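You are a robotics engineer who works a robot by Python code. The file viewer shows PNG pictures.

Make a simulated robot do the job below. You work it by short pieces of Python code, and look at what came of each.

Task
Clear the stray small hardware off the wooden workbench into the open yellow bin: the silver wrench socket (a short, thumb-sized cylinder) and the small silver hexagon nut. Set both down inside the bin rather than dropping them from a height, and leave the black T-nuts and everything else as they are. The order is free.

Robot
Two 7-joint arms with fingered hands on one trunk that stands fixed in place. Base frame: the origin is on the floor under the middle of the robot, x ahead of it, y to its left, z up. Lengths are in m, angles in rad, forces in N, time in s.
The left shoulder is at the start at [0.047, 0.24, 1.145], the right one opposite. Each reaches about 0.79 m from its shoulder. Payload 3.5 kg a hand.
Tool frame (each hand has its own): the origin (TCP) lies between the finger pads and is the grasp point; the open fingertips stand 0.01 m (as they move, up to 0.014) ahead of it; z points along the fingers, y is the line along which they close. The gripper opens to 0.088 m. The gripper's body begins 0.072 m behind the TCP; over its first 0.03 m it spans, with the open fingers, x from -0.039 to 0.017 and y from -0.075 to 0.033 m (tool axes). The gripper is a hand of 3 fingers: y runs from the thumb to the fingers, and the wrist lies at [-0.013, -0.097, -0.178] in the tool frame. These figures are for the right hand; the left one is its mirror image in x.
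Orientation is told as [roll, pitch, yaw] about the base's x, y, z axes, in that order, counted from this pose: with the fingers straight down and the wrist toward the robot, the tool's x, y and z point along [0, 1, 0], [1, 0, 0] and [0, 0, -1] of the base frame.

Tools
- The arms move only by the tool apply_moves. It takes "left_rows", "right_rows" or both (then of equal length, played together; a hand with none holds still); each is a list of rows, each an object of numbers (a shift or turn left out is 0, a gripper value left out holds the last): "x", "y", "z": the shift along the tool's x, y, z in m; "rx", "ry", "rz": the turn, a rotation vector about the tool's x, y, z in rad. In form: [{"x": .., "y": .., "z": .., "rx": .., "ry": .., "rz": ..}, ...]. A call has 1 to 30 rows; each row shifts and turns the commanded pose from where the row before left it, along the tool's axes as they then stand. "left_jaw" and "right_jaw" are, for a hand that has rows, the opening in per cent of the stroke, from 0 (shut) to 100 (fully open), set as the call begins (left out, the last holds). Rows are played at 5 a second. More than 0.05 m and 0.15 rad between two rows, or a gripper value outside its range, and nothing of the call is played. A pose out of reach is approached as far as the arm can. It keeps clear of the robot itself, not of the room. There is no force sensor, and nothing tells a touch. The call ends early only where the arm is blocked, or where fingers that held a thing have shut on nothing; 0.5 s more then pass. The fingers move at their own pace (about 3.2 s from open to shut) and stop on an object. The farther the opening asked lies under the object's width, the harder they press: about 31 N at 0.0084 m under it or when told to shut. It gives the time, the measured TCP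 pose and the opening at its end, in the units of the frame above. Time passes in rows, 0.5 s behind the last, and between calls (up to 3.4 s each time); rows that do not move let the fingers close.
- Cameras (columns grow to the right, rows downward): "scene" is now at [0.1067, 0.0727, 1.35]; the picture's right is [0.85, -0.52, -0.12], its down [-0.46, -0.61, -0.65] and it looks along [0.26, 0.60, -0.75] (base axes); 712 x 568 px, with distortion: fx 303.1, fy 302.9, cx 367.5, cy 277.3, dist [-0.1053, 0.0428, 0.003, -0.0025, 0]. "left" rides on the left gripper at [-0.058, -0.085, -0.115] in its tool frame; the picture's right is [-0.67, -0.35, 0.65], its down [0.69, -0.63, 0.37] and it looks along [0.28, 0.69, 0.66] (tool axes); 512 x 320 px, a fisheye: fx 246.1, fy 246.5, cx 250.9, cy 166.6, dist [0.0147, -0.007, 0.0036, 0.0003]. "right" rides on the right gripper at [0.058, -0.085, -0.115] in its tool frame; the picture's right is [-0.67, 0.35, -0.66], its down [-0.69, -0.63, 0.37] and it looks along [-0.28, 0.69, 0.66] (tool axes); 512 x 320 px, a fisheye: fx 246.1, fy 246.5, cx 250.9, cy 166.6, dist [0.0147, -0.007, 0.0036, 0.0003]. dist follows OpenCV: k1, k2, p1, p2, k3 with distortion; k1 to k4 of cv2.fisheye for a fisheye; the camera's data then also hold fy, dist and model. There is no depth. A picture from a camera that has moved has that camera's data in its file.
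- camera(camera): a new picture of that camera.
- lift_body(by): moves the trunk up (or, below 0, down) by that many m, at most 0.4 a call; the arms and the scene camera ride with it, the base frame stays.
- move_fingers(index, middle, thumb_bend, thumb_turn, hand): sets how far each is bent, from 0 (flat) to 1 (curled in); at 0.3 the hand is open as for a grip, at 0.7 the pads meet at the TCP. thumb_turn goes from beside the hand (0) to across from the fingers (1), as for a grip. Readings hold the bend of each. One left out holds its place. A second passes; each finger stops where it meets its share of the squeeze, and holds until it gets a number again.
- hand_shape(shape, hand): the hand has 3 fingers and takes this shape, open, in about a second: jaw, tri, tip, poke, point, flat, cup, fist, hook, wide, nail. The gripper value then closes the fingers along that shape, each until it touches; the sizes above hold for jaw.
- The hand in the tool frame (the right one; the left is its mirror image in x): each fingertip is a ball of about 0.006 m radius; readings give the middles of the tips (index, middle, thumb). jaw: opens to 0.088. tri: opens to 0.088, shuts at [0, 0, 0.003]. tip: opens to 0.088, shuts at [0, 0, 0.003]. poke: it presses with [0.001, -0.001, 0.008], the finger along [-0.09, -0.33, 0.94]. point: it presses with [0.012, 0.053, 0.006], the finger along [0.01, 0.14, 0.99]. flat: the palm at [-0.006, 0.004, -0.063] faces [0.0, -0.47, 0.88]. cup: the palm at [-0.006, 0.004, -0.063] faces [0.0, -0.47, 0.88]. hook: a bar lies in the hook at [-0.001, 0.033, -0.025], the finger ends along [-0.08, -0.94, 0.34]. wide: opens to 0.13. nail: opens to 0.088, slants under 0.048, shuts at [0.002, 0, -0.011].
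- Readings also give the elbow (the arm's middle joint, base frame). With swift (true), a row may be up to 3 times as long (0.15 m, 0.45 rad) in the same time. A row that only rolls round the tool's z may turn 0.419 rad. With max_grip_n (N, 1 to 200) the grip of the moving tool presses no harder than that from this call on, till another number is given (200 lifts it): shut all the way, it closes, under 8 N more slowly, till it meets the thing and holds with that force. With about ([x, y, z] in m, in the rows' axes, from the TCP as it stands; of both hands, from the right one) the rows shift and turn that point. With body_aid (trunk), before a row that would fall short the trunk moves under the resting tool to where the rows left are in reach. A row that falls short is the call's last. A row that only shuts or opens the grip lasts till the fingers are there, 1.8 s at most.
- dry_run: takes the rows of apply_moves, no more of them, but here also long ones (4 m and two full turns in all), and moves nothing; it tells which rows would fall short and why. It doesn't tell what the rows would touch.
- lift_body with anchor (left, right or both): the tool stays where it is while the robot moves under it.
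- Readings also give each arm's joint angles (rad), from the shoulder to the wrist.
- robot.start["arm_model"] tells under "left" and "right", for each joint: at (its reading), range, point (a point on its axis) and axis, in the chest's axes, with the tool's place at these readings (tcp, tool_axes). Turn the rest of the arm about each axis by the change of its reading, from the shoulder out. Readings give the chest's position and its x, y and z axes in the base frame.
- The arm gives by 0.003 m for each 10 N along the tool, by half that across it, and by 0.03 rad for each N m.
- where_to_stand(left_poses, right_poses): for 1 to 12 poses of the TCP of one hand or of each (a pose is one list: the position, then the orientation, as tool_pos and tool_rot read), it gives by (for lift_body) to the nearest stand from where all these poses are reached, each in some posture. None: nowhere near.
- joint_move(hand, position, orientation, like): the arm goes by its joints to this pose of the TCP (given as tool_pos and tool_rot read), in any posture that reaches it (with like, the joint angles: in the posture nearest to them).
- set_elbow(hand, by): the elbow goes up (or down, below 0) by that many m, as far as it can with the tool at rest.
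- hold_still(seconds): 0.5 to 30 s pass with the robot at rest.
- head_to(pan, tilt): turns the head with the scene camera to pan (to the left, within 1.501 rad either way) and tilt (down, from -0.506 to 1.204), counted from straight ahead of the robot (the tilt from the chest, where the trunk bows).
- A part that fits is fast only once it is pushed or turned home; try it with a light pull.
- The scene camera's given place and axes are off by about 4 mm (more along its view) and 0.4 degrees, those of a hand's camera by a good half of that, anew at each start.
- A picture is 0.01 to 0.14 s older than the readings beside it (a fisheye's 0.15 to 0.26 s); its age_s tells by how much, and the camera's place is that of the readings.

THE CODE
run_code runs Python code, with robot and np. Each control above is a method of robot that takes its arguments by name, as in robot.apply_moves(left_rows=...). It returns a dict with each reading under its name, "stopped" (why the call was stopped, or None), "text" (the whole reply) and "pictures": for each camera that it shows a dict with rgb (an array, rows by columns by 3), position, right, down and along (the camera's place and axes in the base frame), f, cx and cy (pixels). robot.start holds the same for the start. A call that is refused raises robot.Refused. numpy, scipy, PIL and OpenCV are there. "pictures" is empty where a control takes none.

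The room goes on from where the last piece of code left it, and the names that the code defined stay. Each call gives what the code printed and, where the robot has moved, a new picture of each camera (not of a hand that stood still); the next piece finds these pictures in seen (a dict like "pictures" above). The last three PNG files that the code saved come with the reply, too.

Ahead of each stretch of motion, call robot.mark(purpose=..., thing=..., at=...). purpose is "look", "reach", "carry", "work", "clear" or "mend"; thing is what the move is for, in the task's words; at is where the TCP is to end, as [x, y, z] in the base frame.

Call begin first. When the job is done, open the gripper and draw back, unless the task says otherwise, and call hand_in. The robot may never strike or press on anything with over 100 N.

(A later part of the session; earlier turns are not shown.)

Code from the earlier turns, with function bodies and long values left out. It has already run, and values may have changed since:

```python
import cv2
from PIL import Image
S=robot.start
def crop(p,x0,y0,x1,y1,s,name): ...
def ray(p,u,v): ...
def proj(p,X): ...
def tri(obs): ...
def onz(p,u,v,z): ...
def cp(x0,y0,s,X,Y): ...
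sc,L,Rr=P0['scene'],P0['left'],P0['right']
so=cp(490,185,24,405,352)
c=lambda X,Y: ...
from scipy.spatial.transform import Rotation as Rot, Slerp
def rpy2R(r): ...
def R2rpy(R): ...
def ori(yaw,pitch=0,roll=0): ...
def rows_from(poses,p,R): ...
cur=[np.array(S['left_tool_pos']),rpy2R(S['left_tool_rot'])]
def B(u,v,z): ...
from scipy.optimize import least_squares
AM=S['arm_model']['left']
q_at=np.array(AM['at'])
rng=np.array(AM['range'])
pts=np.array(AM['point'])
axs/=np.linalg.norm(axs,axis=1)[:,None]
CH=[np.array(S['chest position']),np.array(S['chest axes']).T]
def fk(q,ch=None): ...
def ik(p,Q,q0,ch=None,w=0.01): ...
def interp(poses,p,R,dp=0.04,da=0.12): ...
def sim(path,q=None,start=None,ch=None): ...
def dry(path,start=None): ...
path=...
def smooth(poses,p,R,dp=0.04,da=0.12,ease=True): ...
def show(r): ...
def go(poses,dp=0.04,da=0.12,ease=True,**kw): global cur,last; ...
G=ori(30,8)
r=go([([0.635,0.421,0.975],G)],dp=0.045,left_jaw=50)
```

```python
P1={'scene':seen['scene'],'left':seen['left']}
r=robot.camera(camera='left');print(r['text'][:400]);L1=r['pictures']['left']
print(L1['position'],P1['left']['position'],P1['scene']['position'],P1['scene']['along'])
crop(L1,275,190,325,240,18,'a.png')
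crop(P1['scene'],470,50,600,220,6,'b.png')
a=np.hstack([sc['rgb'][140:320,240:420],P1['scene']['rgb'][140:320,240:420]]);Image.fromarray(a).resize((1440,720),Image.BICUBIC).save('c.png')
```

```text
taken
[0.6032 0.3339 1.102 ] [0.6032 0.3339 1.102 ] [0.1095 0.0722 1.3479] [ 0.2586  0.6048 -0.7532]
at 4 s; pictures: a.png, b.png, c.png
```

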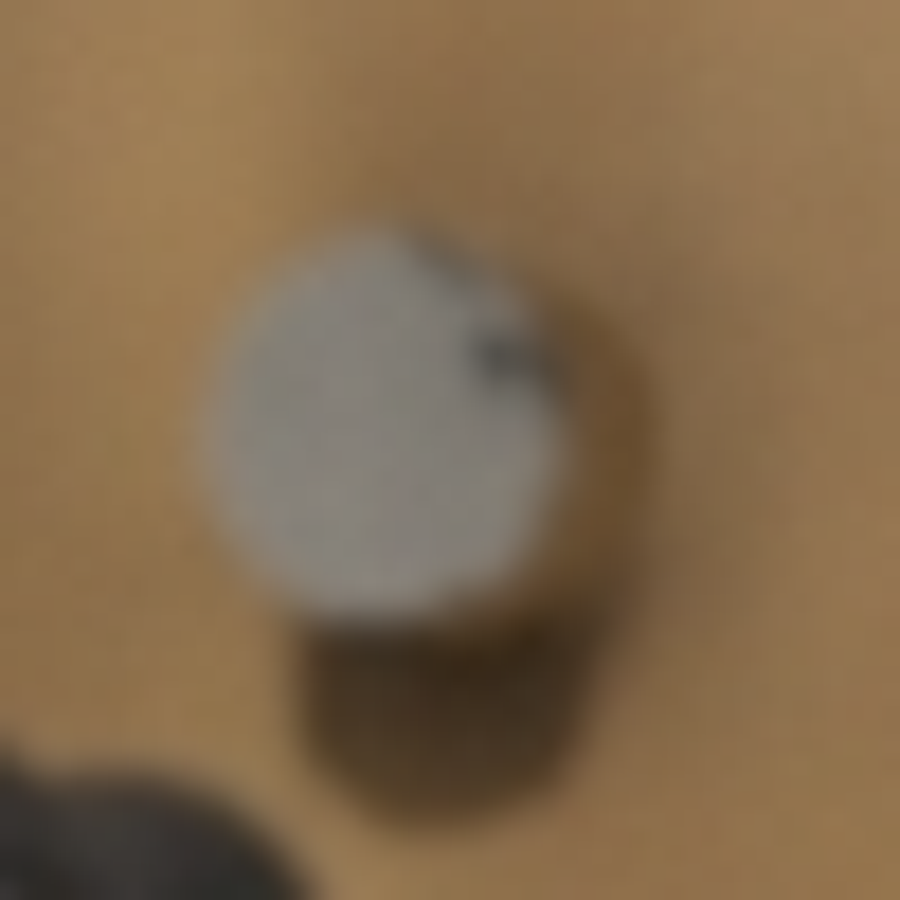

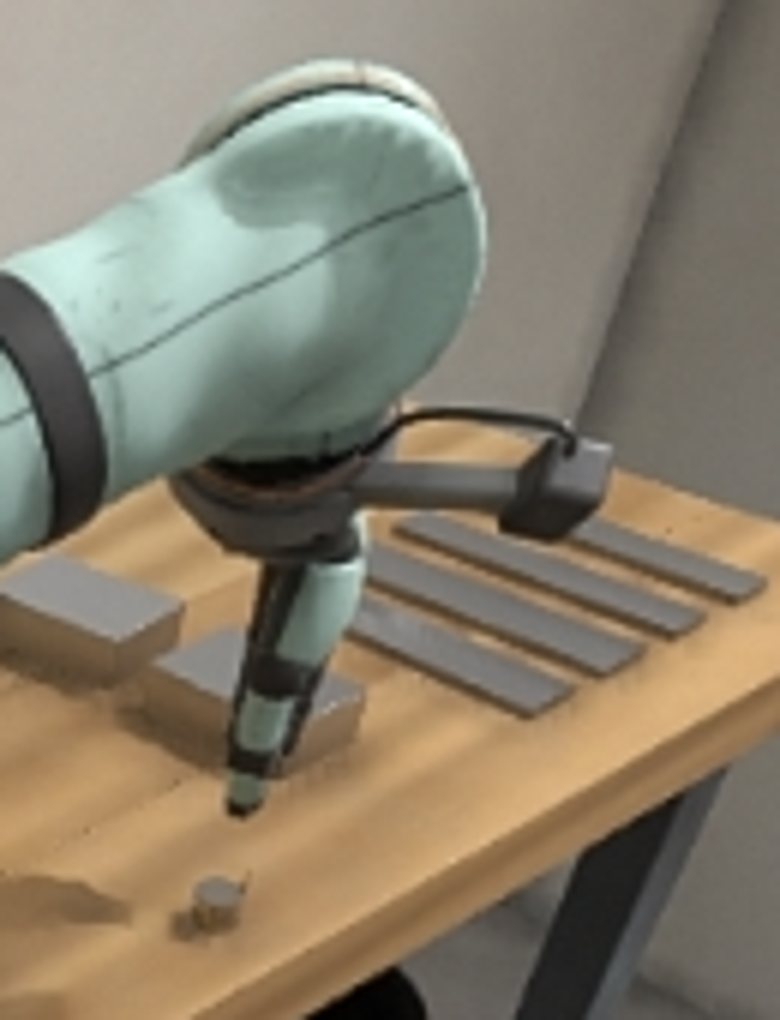

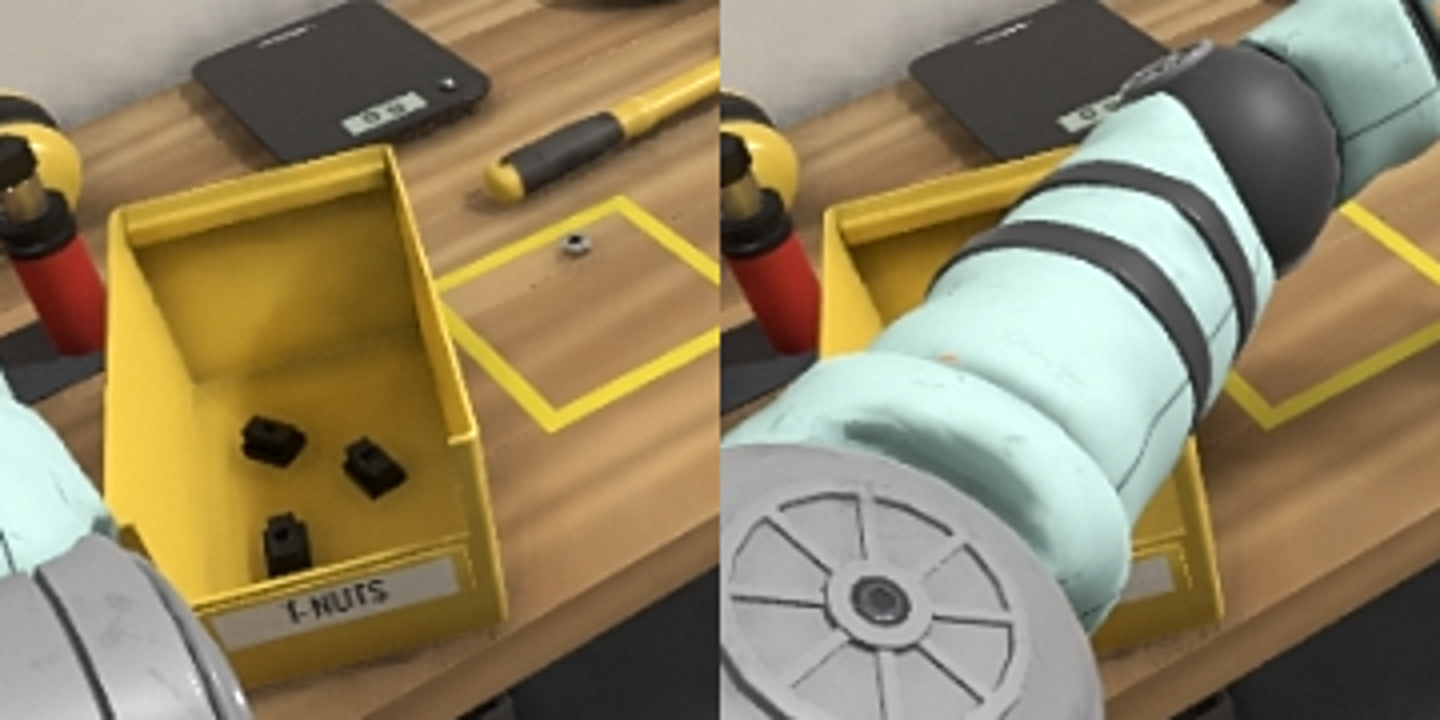

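```python
s1=cp(275,190,18,385,425)
print(tri([(sc,*so),(L,*cp(200,100,4,434,190)),(Rr,*cp(0,0,6,411,410)),(L1,*s1)]))
print(tri([(L,*cp(200,100,4,434,190)),(L1,*s1)]))
print(tri([(sc,*so),(L1,*s1)]))
for z in (0.916,0.92,0.924):
    print(onz(L1,*s1,z),np.linalg.norm(onz(L1,*cp(275,190,18,385,225),z)-onz(L1,*cp(275,190,18,375,625),z)))
X=onz(L1,*s1,0.92)
def overlay(p,x0,y0,x1,y1,s,curves,name):
    im=np.array(Image.fromarray(p['rgb'][y0:y1,x0:x1]).resize(((x1-x0)*s,(y1-y0)*s),Image.BICUBIC))
    cols=[(255,0,0),(0,255,0),(0,0,255),(255,0,255),(0,255,255),(255,255,255)]
    for i,C in enumerate(curves):
        uv=(proj(p,C)-[x0,y0]+.5)*s-.5
        if len(uv)==1: cv2.circle(im,tuple(int(a) for a in uv[0]),4,cols[i%6],-1)
        else: cv2.polylines(im,[uv.round().astype(np.int32)],True,cols[i%6],1,cv2.LINE_AA)
    Image.fromarray(im).save(name)
def circ(c,r,z,n=36,a0=0):
    t=a0+np.arange(n)*2*np.pi/n;return np.c_[c[0]+r*np.cos(t),c[1]+r*np.sin(t),np.full(n,z)]
overlay(L1,275,190,325,240,18,[circ(X,.009,.92),circ(X,.009,.903)],'a.png')
crop(L1,185,0,345,160,6,'b.png')
crop(L,215,80,305,190,9,'c.png')
```

```text
(array([0.6382, 0.4225, 0.9184]), [0.0033, 0.0012, 0.0029, 0.0018])
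(array([0.6394, 0.4222, 0.9181]), [0.0011, 0.0011])
(array([0.6398, 0.4251, 0.9179]), [0.0016, 0.0016])
[0.6405 0.4243 0.916 ] 0.018952572384771455
[0.6397 0.4224 0.92  ] 0.018555861607589097
[0.6389 0.4204 0.924 ] 0.01814634949514642
at 4 s; pictures: a.png, b.png, c.png
```

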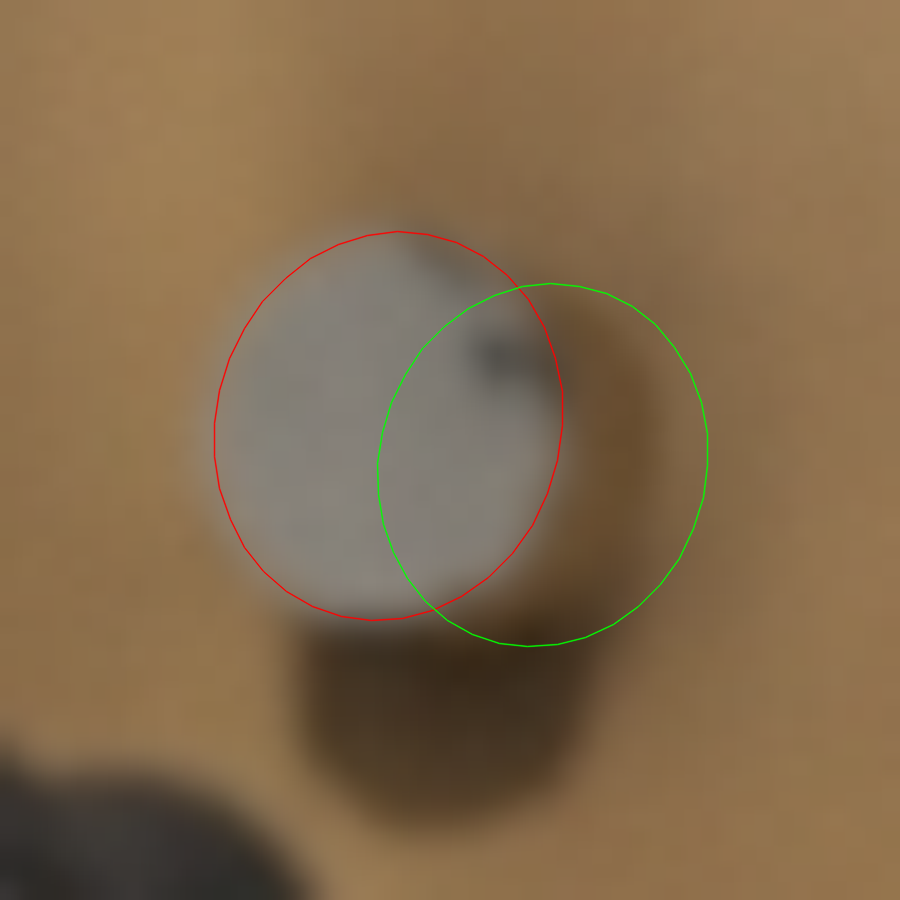

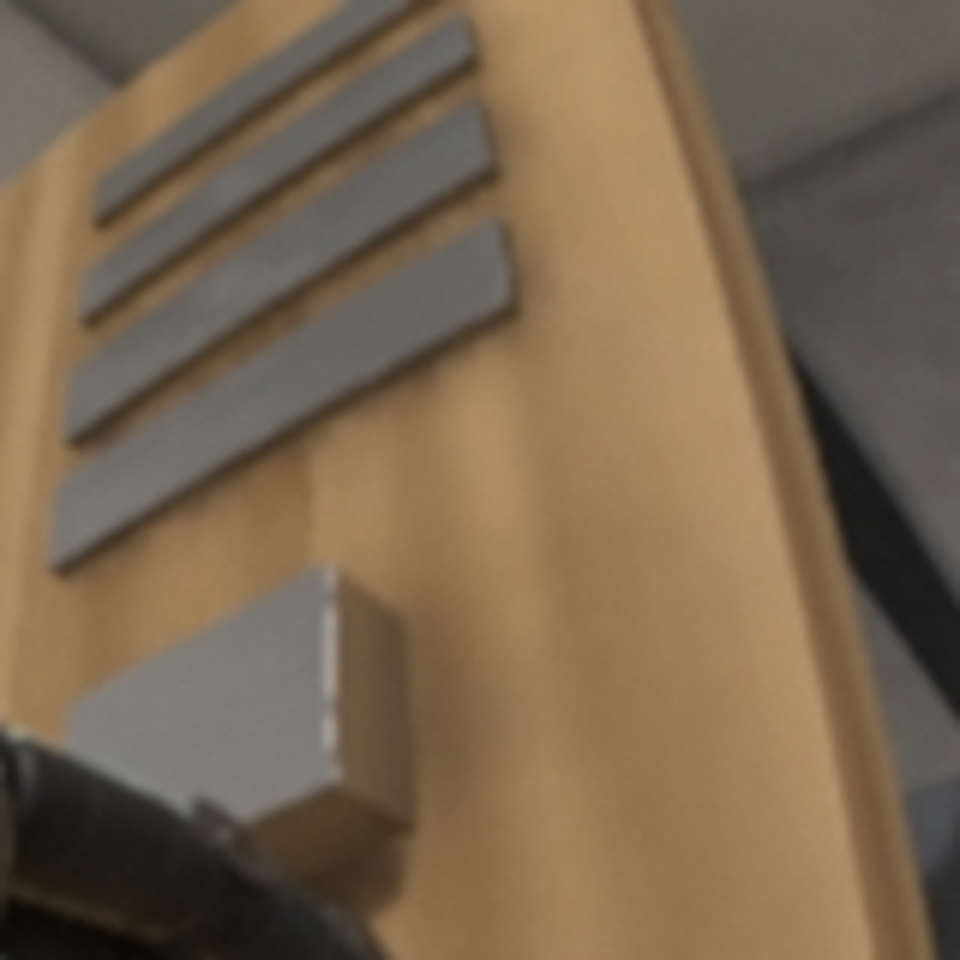

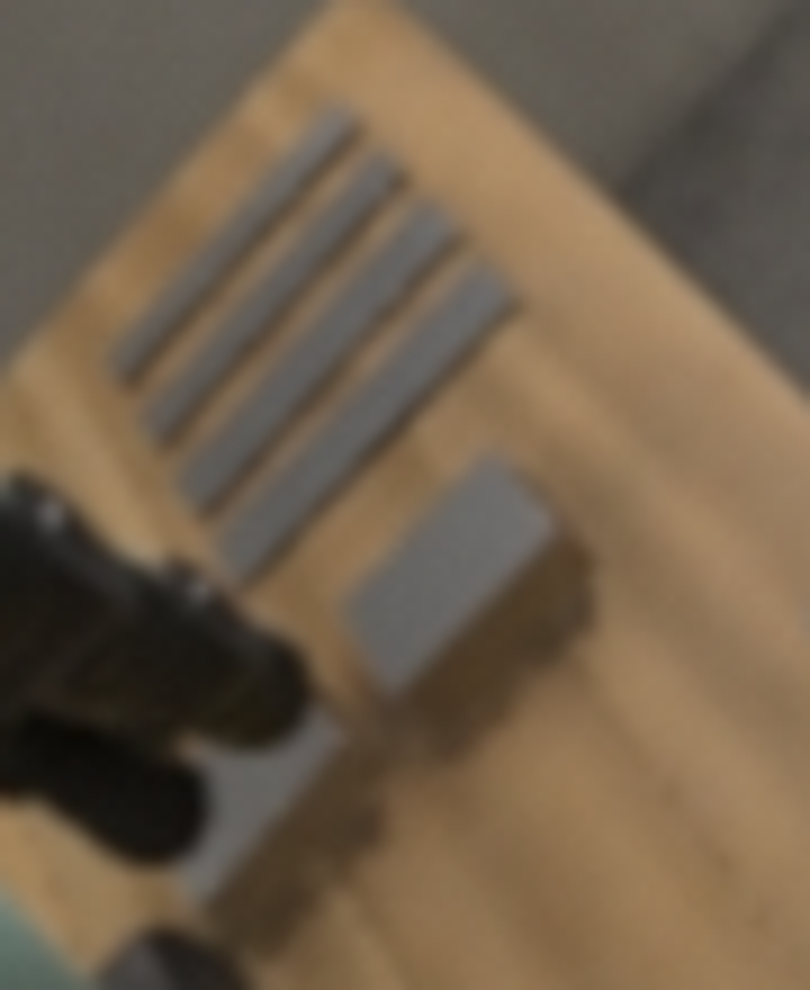

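```python
l1=lambda X,Y:(L1,*cp(185,0,6,X,Y)); l0=lambda X,Y:(L,*cp(215,80,9,X,Y)); r0=lambda X,Y:(Rr,*cp(0,0,6,X,Y)); s0=lambda X,Y:(sc,*cp(240,90,3,X,Y))
F={'bar1 near':[l1(518,318),l0(520,303),r0(733,250),s0(953,243)],
'bar1 far':[l1(58,578),l0(243,590),r0(577,92),s0(820,181)],
'block top':[l1(335,778),l0(557,522),r0(523,245),s0(835,249)],
'block bottom':[l1(412,828),r0(515,280),s0(832,272)]}
for k,o in F.items(): print(k,tri(o),tri(o[:2]))
print('tips px',proj(L1,np.array(last['left_tool_pos'])+np.array(last['left_fingertips'])@rpy2R(last['left_tool_rot']).T))
T=np.array(last['left_tool_pos'])+np.array(last['left_fingertips'])@rpy2R(last['left_tool_rot']).T
overlay(L1,210,150,330,280,7,[T[i:i+1] for i in range(3)],'a.png')
overlay(P1['scene'],490,150,540,215,14,[T[i:i+1] for i in range(3)]+[circ([.64,.4235],.009,.918),circ([.64,.4235],.009,.904)],'b.png')
q1=np.array(last['left_joint angles'])
print(fk(q1))
# swivel family at the grasp pose
def ik_el(p,Q,q0,ez,ch=None):
    def f(q):
        a,b,J=fk(q,ch);return np.r_[(a-p),0.3*Rot.from_matrix(b@Q.T).as_rotvec(),0.1*(J[3,2]-ez),0.0005*(q-q0)]
    s=least_squares(f,np.clip(q0,rng[:,0]+.021,rng[:,1]-.021),bounds=(rng[:,0]+.02,rng[:,1]-.02));return s.x,np.linalg.norm(s.fun[:6])
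for P in ([.635,.421,.975],[.64,.423,.918]):
  q=q1
  print('min move',fk(ik(np.array(P),G,q1)[0])[2][3])
  for ez in (1.07,1.1,1.13,1.16,1.19,1.22):
    q,e=ik_el(np.array(P),G,q,ez);print(ez,round(e,4),q.round(2),fk(q)[2][3].round(3))
```

```text
bar1 near (array([0.8499, 0.4354, 0.906 ]), [0.0028, 0.0004, 0.0047, 0.0038]) (array([0.8434, 0.4346, 0.9101]), [0.0013, 0.0013])
bar1 far (array([0.8473, 0.5783, 0.9091]), [0.0013, 0.0015, 0.0044, 0.004]) (array([0.8484, 0.5791, 0.9084]), [0.0014, 0.0014])
block top (array([0.73  , 0.4687, 0.9323]), [0.001, 0.0008, 0.002, 0.0034]) (array([0.7308, 0.4682, 0.9322]), [0.0, 0.0])
block bottom (array([0.7293, 0.4672, 0.9113]), [0.0002, 0.0024, 0.0023]) (array([0.7315, 0.4682, 0.9081]), [0.0013, 0.0013])
tips px [[254.24038977 176.82999624]
 [240.15177931 189.43902562]
 [283.15872422 247.54378572]]
(array([0.62994364, 0.41699835, 0.98267125]), array([[-0.50075374,  0.85755956, -0.1180246 ],
       [ 0.86558425,  0.49632971, -0.0666839 ],
       [ 0.00149672, -0.1355225 , -0.99083194]]), array([[0.05152321, 0.17310954, 1.14258912],
       [0.07066424, 0.23717817, 1.15074483],
       [0.12958586, 0.30302294, 1.13146702],
       [0.28822733, 0.44068125, 1.09793224],
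       [0.38265739, 0.44214434, 1.11500289],
       [0.5615178 , 0.3918155 , 1.17195271],
       [0.5846816 , 0.40529231, 1.12398751]]))
min move [0.2909452  0.43719266 1.09587959]
1.07 0.0 [ 1.06  0.89 -0.31  1.17  1.28 -1.9   1.25] [0.297 0.421 1.07 ]
1.1 0.0 [ 1.13  1.02 -0.56  1.17  1.42 -1.76  1.29] [0.29  0.439 1.1  ]
1.13 0.0 [ 1.23  1.11 -0.83  1.18  1.53 -1.62  1.31] [0.287 0.448 1.13 ]
1.16 0.0 [ 1.36  1.18 -1.1   1.18  1.63 -1.48  1.31] [0.285 0.451 1.16 ]
1.19 0.0 [ 1.53  1.22 -1.41  1.19  1.73 -1.33  1.29] [0.286 0.448 1.19 ]
1.22 0.0 [ 1.71  1.22 -1.73  1.19  1.83 -1.18  1.26] [0.288 0.439 1.22 ]
min move [0.28867174 0.43168806 1.07241366]
1.07 0.0 [ 1.05  0.95 -0.54  1.11  1.29 -1.63  1.22] [0.289 0.43  1.07 ]
1.1 0.0 [ 1.14  1.05 -0.81  1.12  1.41 -1.5   1.26] [0.288 0.441 1.1  ]
1.13 0.0 [ 1.27  1.12 -1.09  1.12  1.52 -1.36  1.27] [0.289 0.446 1.13 ]
1.16 0.0 [ 1.42  1.16 -1.39  1.13  1.63 -1.22  1.27] [0.293 0.443 1.16 ]
1.19 0.0 [ 1.59  1.16 -1.72  1.13  1.76 -1.06  1.25] [0.299 0.434 1.19 ]
1.22 0.0 [ 1.77  1.11 -2.08  1.12  1.92 -0.89  1.2 ] [0.308 0.416 1.22 ]
at 4 s; pictures: a.png, b.png
```

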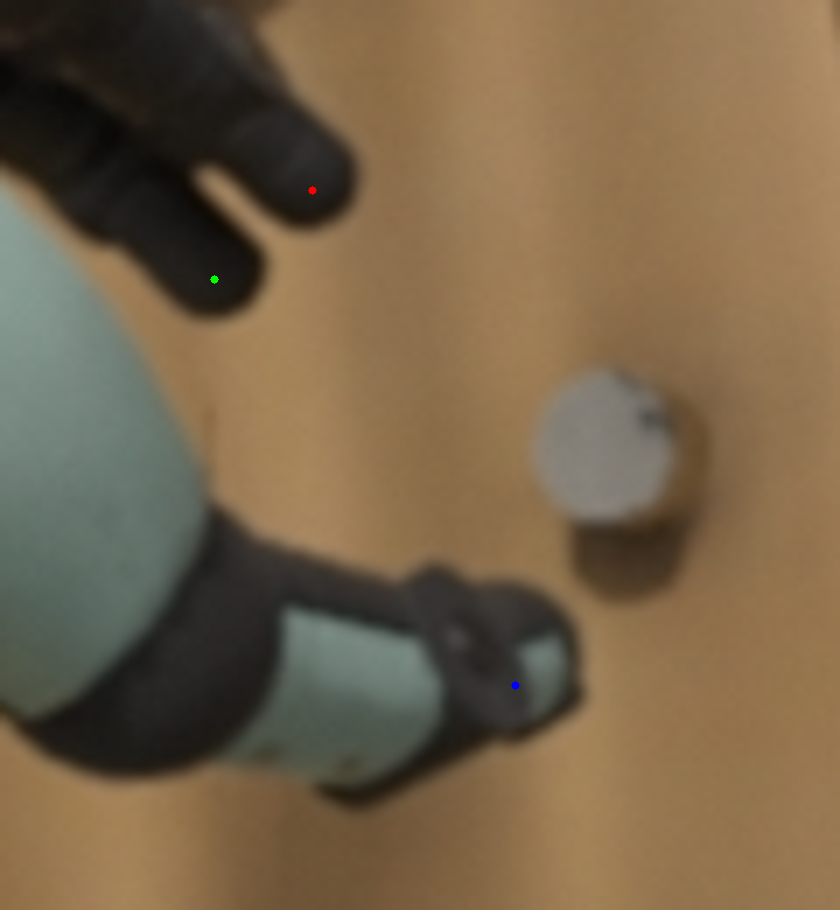

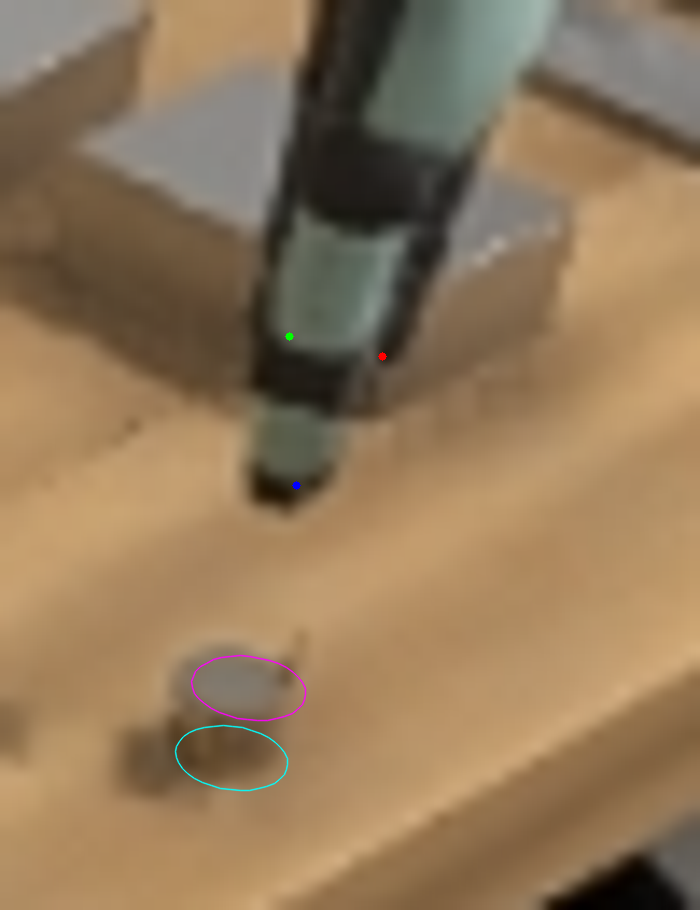

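```python
def sync(r=None):
    global cur
    r=r or last;cur=[np.array(r['left_tool_pos']),rpy2R(r['left_tool_rot'])]
G=ori(30,0)
tgt=np.array([0.639,0.4235,0.9165])-G[:,0]*0.001
robot.mark(purpose='reach',thing='silver wrench socket',at=tgt.round(4).tolist())
last=robot.set_elbow(hand='left',by=0.08);show(last);sync()
if last['left_elbow'][2]>1.14 and not last['stopped']:
    r=go([(tgt+[0,0,0.025],G),(tgt,G)],dp=0.015,da=0.06,left_jaw=42)
```

```text
stopped None
time_s 5.5
left_tool_pos [0.6343, 0.4177, 0.9776]
left_tool_rot [0.003, 0.139, 0.525]
left_opening 0.0437
left_fingertips [[-0.005, 0.0278, 0.0036], [0.0094, 0.0287, 0.0035], [-0.0003, -0.0286, 0.0026]]
left_bend [0.5, 0.5, 0.5, 1.0]
left_joint angles [1.422, 1.216, -1.201, 1.227, 1.663, -1.452, 1.339]
left_elbow [0.2819, 0.4544, 1.175]
chest position [0.016, 0.0012, 1.1467]
rows 7 aim [0.6395 0.4226 0.9165] [0.    0.    0.524]
stopped None
time_s 7.2
left_tool_pos [0.6402, 0.4246, 0.9168]
left_tool_rot [-0.002, 0.0, 0.525]
left_opening 0.037
left_fingertips [[-0.0044, 0.0245, 0.0032], [0.009, 0.0242, 0.0036], [-0.0003, -0.0252, 0.002]]
left_bend [0.53, 0.53, 0.53, 1.0]
left_joint angles [1.283, 1.216, -1.218, 1.319, 1.36, -1.222, 1.445]
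left_elbow [0.273, 0.4608, 1.1438]
chest position [0.0161, 0.0015, 1.1467]
at 7 s; pictures: scene, left
```

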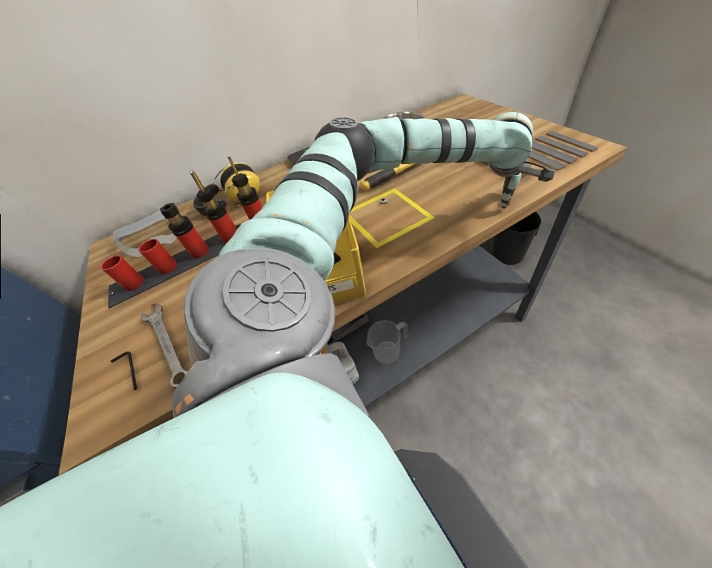

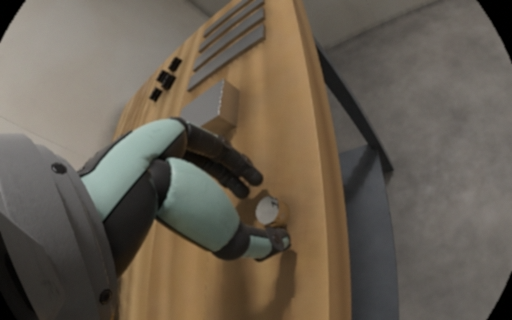

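```python
L2=seen['left'];S2=seen['scene']
def tips(r=None):
    r=r or last;return np.array(r['left_tool_pos'])+np.array(r['left_fingertips'])@rpy2R(r['left_tool_rot']).T
T=tips()
overlay(L2,230,165,310,265,10,[circ([.6395,.4235],.009,.918),circ([.6395,.4235],.009,.905)]+[T[i:i+1] for i in range(3)],'a.png')
crop(S2,485,170,535,220,16,'b.png')
crop(L2,180,0,340,160,6,'c.png')
```

```text
at 7 s; pictures: a.png, b.png, c.png
```

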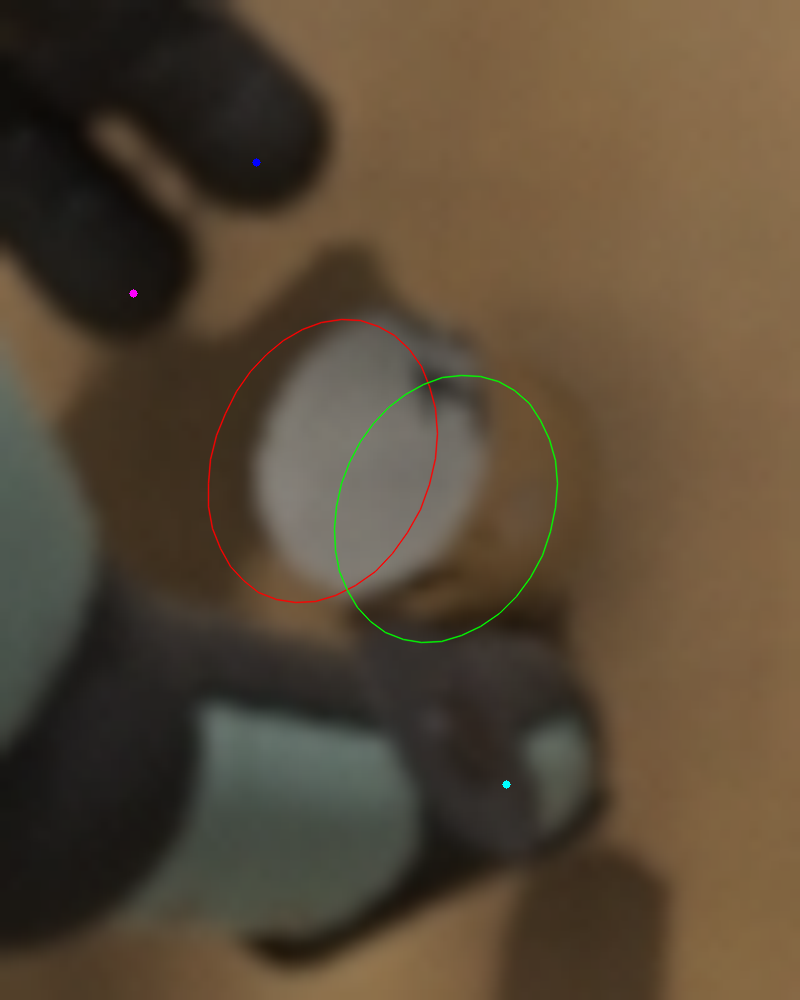

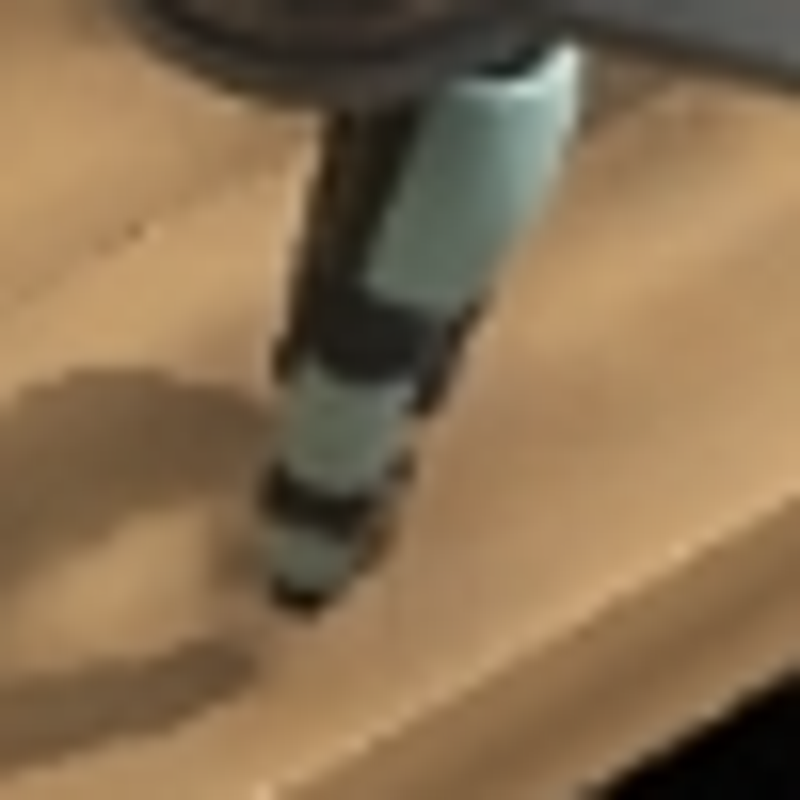

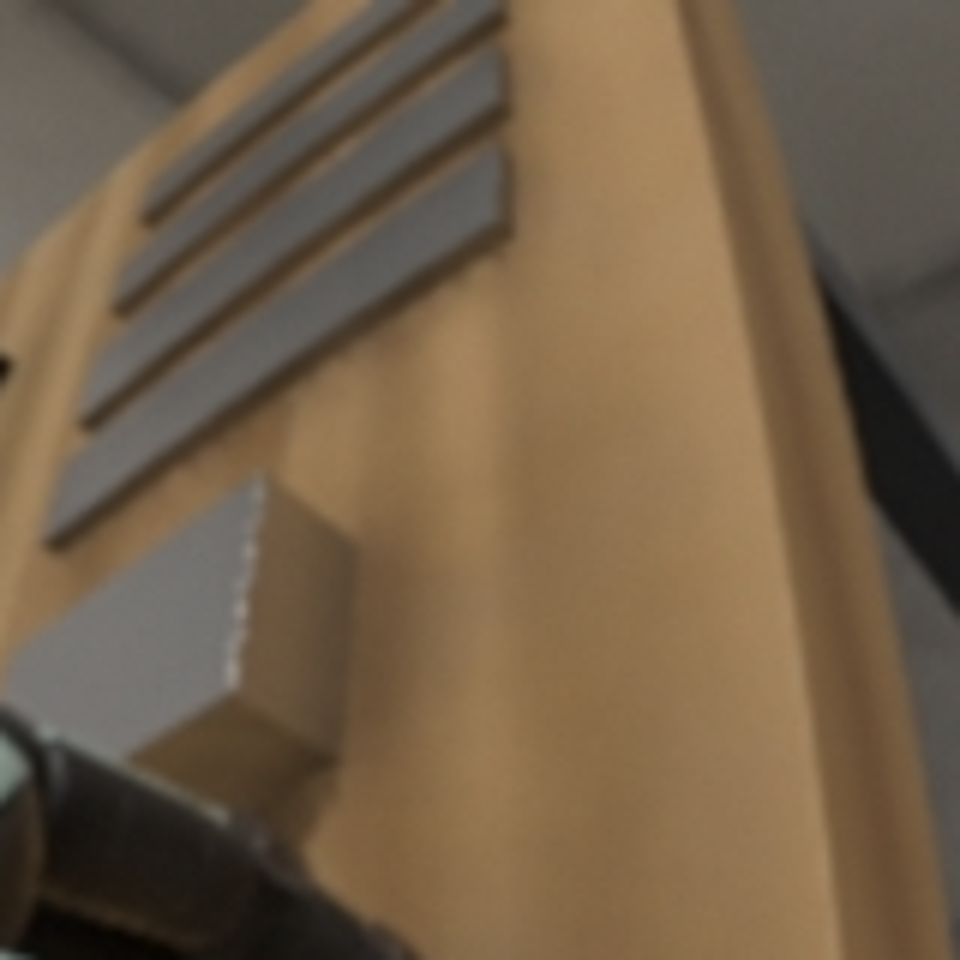

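```python
print(proj(S2,T))
overlay(S2,485,170,535,220,16,[circ([.6395,.4235],.009,.918),circ([.6395,.4235],.009,.905)]+[T[i:i+1] for i in range(3)],'a.png')
crop(P1['scene'],485,170,535,220,16,'b.png')
def gray(p): return cv2.cvtColor(p['rgb'],cv2.COLOR_RGB2GRAY).astype(np.float32)
for p in (sc,P1['scene']):
    print(cv2.phaseCorrelate(gray(p)[130:260,575:640],gray(S2)[130:260,575:640]))
s2=cp(230,165,10,370,455)
print(tri([(L1,*s1),(L2,*s2)]))
print(tri([(sc,*so),(L2,*s2)]))
print(tri([(L,*cp(200,100,4,434,190)),(L2,*s2)]))
Rm=rpy2R(last['left_tool_rot']);pm=np.array(last['left_tool_pos'])
for z in (0.912,0.914,0.916,0.918,0.92):
    X=onz(L2,s2[0]+.5,s2[1]+1.8,z);print(z,X,(Rm.T@(X-pm)).round(4),proj(S2,X))
print(so)
l2=lambda X,Y:(L2,*cp(180,0,6,X,Y))
for k,o in zip(F,[l2(514,240),l2(53,552),l2(232,685),l2(337,762)]): print(k,tri(F[k]+[o]))
```

```text
[[510.46292809 195.3402857 ]
 [504.61790564 194.38904592]
 [504.47305197 206.43181582]]
((-0.11881436059516659, -0.05091824782893184), 0.9665584744739925)
((0.03280387850358579, 1.1943466692874836), 0.9950708595322973)
(array([0.6427, 0.4282, 0.9073]), [0.0006, 0.0006])
(array([0.6404, 0.4248, 0.9159]), [0.003, 0.003])
(array([0.6401, 0.4214, 0.9158]), [0.0002, 0.0002])
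0.912 [0.6401 0.4237 0.912 ] [-0.0007 -0.0005  0.0048] [[506.60534099 201.44964505]]
0.914 [0.6393 0.4221 0.914 ] [-0.0017 -0.002   0.0028] [[507.08654702 201.18521549]]
0.916 [0.6386 0.4206 0.916 ] [-0.0027 -0.0034  0.0008] [[507.56700913 200.88257057]]
0.918 [0.6378 0.4191 0.918 ] [-0.0036 -0.0048 -0.0012] [[508.02112738 200.5939399 ]]
0.92 [0.637  0.4175 0.92  ] [-0.0045 -0.0063 -0.0032] [[508.51296546 200.32338468]]
(506.3958333333333, 199.1875)
bar1 near (array([0.8541, 0.4371, 0.9017]), [0.0024, 0.0019, 0.0037, 0.0054, 0.0036])
bar1 far (array([0.8516, 0.581 , 0.905 ]), [0.0015, 0.0021, 0.0036, 0.0052, 0.0031])
block top (array([0.7331, 0.4702, 0.9286]), [0.0007, 0.0018, 0.0009, 0.0044, 0.0034])
block bottom (array([0.7332, 0.4702, 0.9057]), [0.0011, 0.0016, 0.0039, 0.0035])
at 7 s; pictures: a.png, b.png
```

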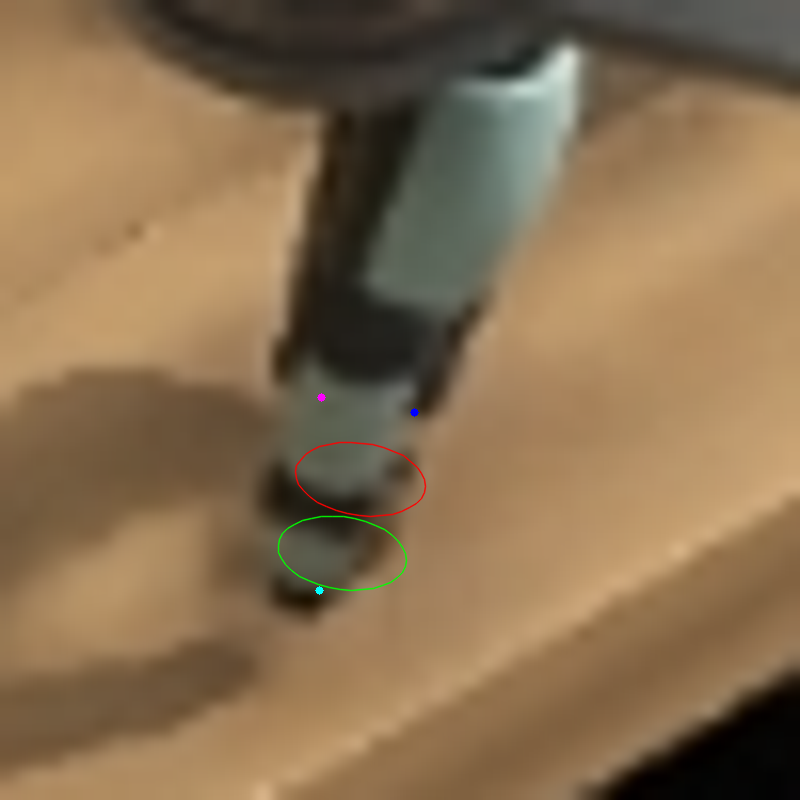

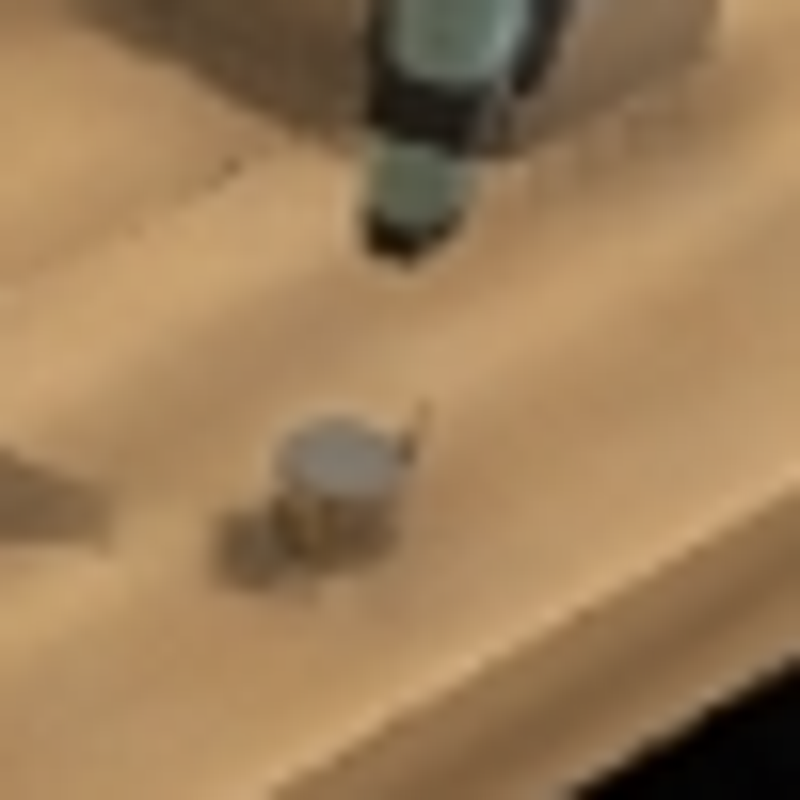

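```python
r=go([(cur[0]+G@np.array([-0.002,-0.002,0.004]),G)],ease=False)
r=robot.apply_moves(left_rows=[{}],left_jaw=0,max_grip_n=10);last=r;show(r);print(r['text'][-500:])
```

```text
rows 1 aim [0.6388 0.4199 0.9125] [0.    0.    0.524]
stopped None
time_s 7.8
left_tool_pos [0.6398, 0.4221, 0.9132]
left_tool_rot [-0.004, 0.0, 0.525]
left_opening 0.037
left_fingertips [[-0.0044, 0.0245, 0.0032], [0.009, 0.0242, 0.0036], [-0.0003, -0.0252, 0.002]]
left_bend [0.53, 0.53, 0.53, 1.0]
left_joint angles [1.278, 1.213, -1.222, 1.325, 1.351, -1.22, 1.457]
left_elbow [0.2731, 0.4645, 1.1427]
chest position [0.0161, 0.0015, 1.1467]
stopped None
time_s 9.7
left_tool_pos [0.6398, 0.4222, 0.9132]
left_tool_rot [-0.004, 0.0, 0.525]
left_opening 0.0083
left_fingertips [[-0.004, 0.0029, 0.0021], [0.0095, 0.0091, 0.0035], [-0.0004, -0.0097, 0.0011]]
left_bend [0.71, 0.67, 0.65, 1.0]
left_joint angles [1.278, 1.213, -1.222, 1.325, 1.351, -1.22, 1.457]
left_elbow [0.2731, 0.4645, 1.1427]
chest position [0.0162, 0.0015, 1.1467]
[0.3, 0.3, 0.3, 0.97]
right_fingertips: [[0.0054, 0.0486, 0.0021], [-0.0085, 0.0495, 0.0029], [-0.0002, -0.0497, 0.0013]]
right_joint angles: [2.609, 0.773, -1.426, 1.524, -1.941, 2.005, -2.485]
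right_elbow: [0.2442, -0.2648, 1.4201]
left joints allow a turn about the tool's z of: [1.396, -1.222]
trunk travel left (down, up): [-0.225, 0.23]
chest position: [0.0162, 0.0015, 1.1467]
chest axes: [[0.9896, -0.0002, -0.144], [0.0, 1.0, -0.0014], [0.144, 0.0014, 0.9896]]
head pan, tilt: [1.028, 0.785]
at 10 s; pictures: scene, left
```

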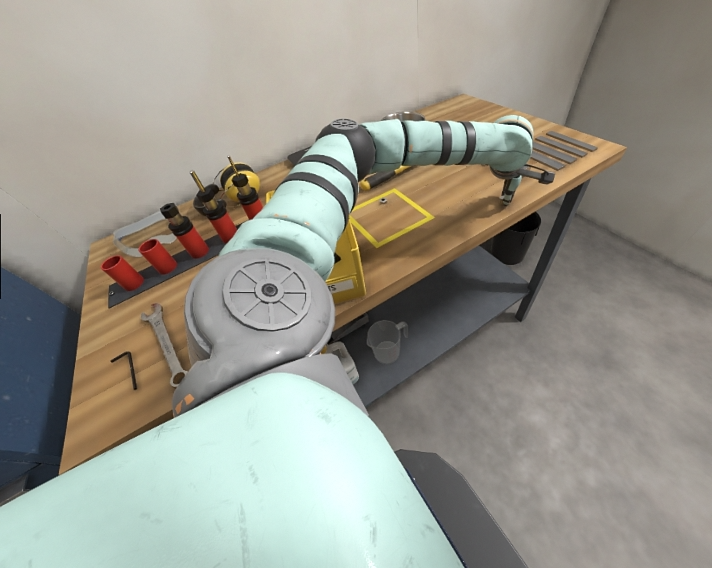

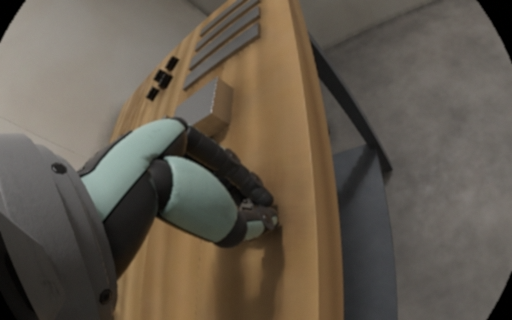

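```python
r=robot.camera(camera='left');L3=r['pictures']['left'];S3=robot.camera(camera='scene')['pictures']['scene']
print(r['text'])
crop(L3,215,165,305,265,10,'a.png');crop(S3,485,170,535,220,16,'b.png')
g=(255*(L3['rgb'][165:265,215:305]/255.)**0.5).astype(np.uint8);Image.fromarray(g).resize((900,1000),Image.BICUBIC).save('c.png')
```

```text
taken
at 10 s; pictures: a.png, b.png, c.png
```

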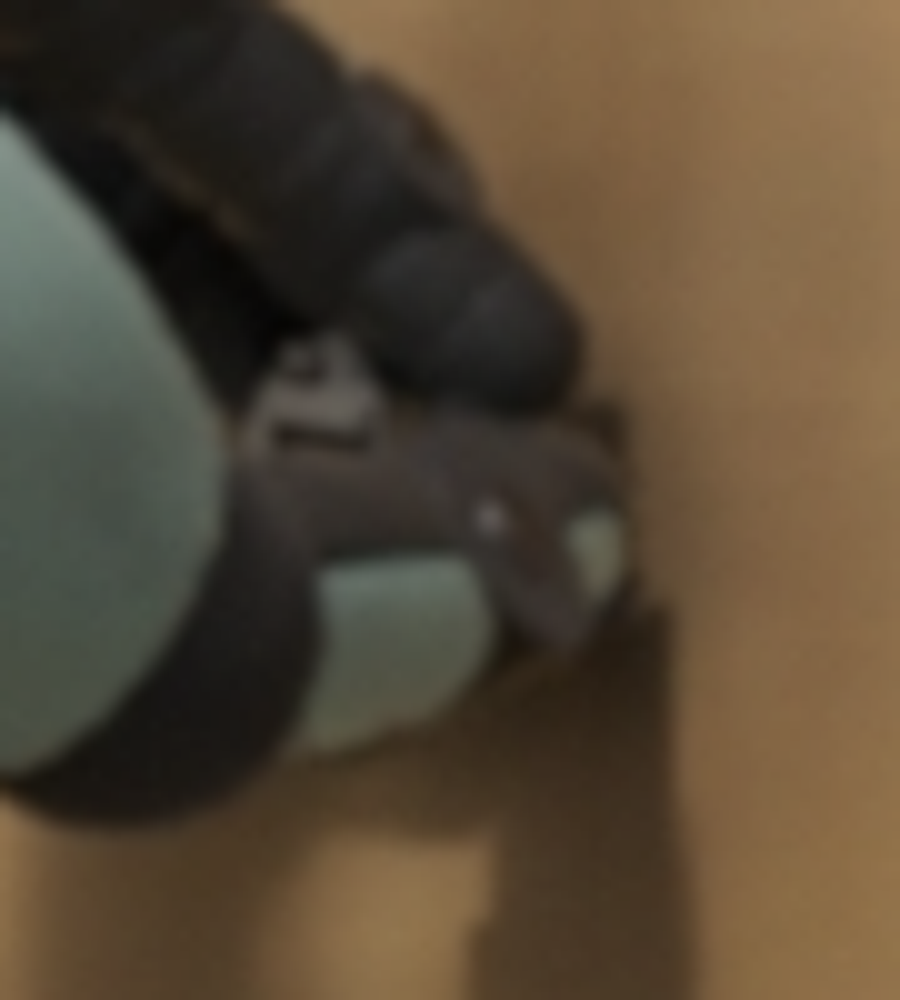

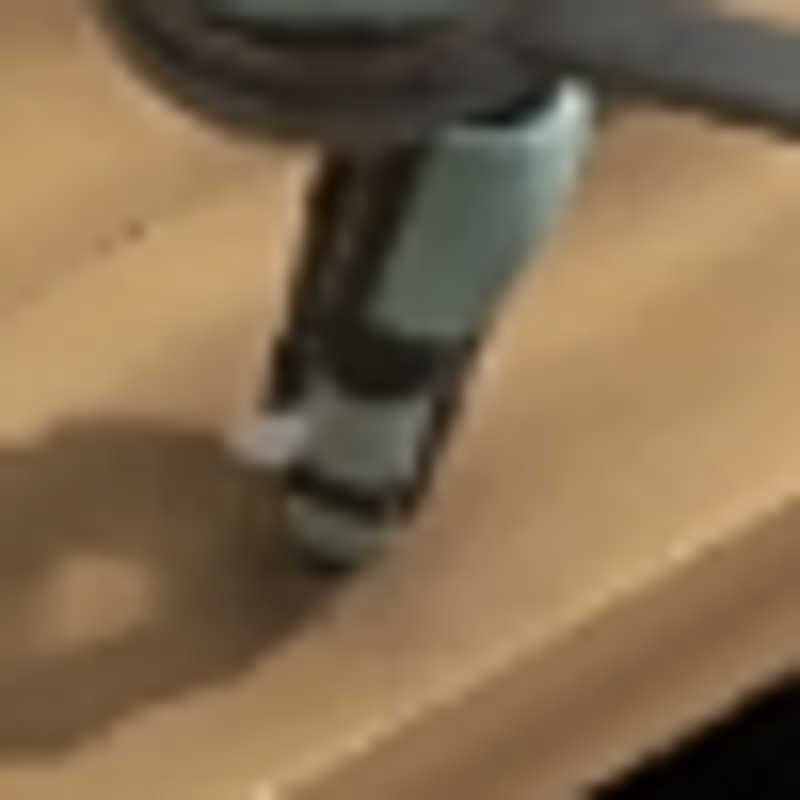

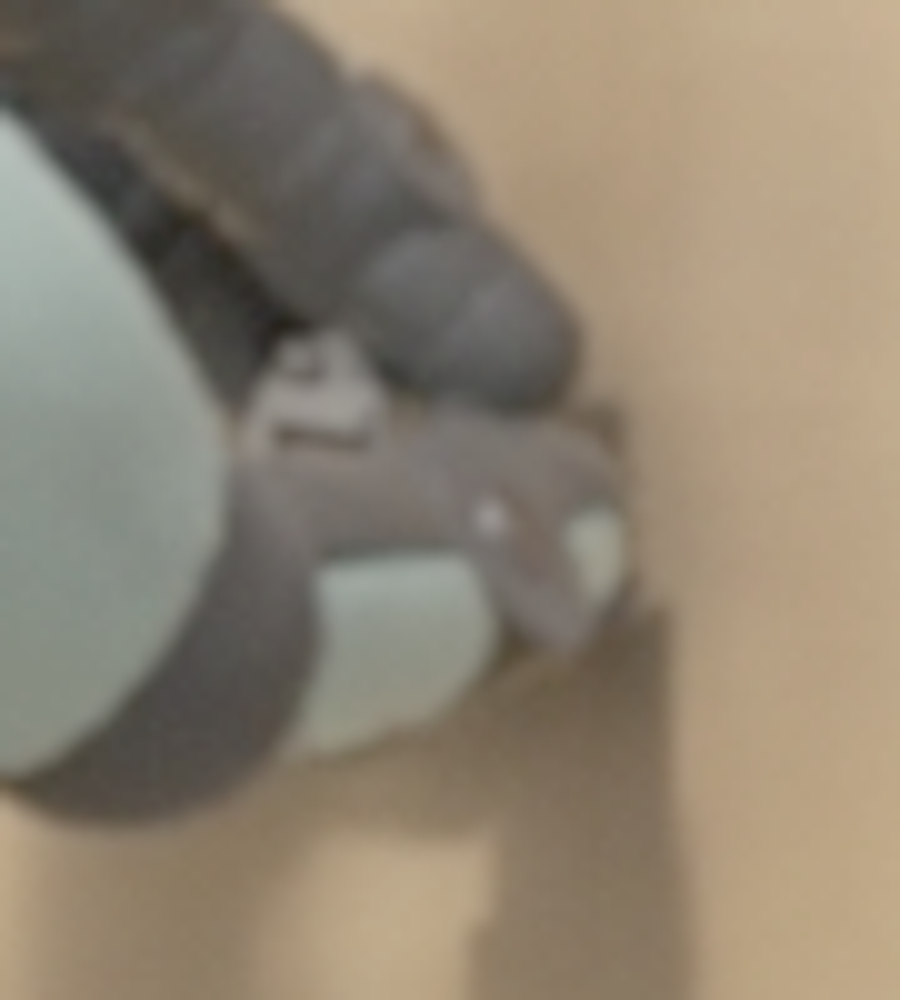

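```python
def avg(cam,n=6):
    ps=[robot.camera(camera=cam)['pictures'][cam] for _ in range(n)]
    p=dict(ps[-1]);p['rgb']=np.mean([a['rgb'].astype(float) for a in ps],0).round().astype(np.uint8);return p
def gam(p,g=0.55,sh=1.0):
    q=dict(p);a=255*(p['rgb']/255.)**g;a=a+sh*(a-cv2.GaussianBlur(a,(0,0),1.3));q['rgb']=np.clip(a,0,255).astype(np.uint8);return q
L3=avg('left');S3=avg('scene');R3=avg('right')
T=tips();Rm=rpy2R(last['left_tool_rot']);pm=np.array(last['left_tool_pos'])
overlay(gam(L3),220,175,290,245,14,[T[i:i+1] for i in range(3)],'a.png')
overlay(gam(S3,.8,.5),490,182,522,214,28,[T[i:i+1] for i in range(3)],'b.png')
overlay(gam(R3,.8,.5),45,45,90,90,20,[T[i:i+1] for i in range(3)],'c.png')
X,e=tri([(L3,246.5+.5,204+1.8),(S3,502.5+.8,196.9+.8)]);print(X,e,Rm.T@(X-pm))
```

```text
[0.647  0.4385 0.9097] [0.0013, 0.0013] [0.01050996 0.0144001  0.00345799]
at 10 s; pictures: a.png, b.png, c.png
```

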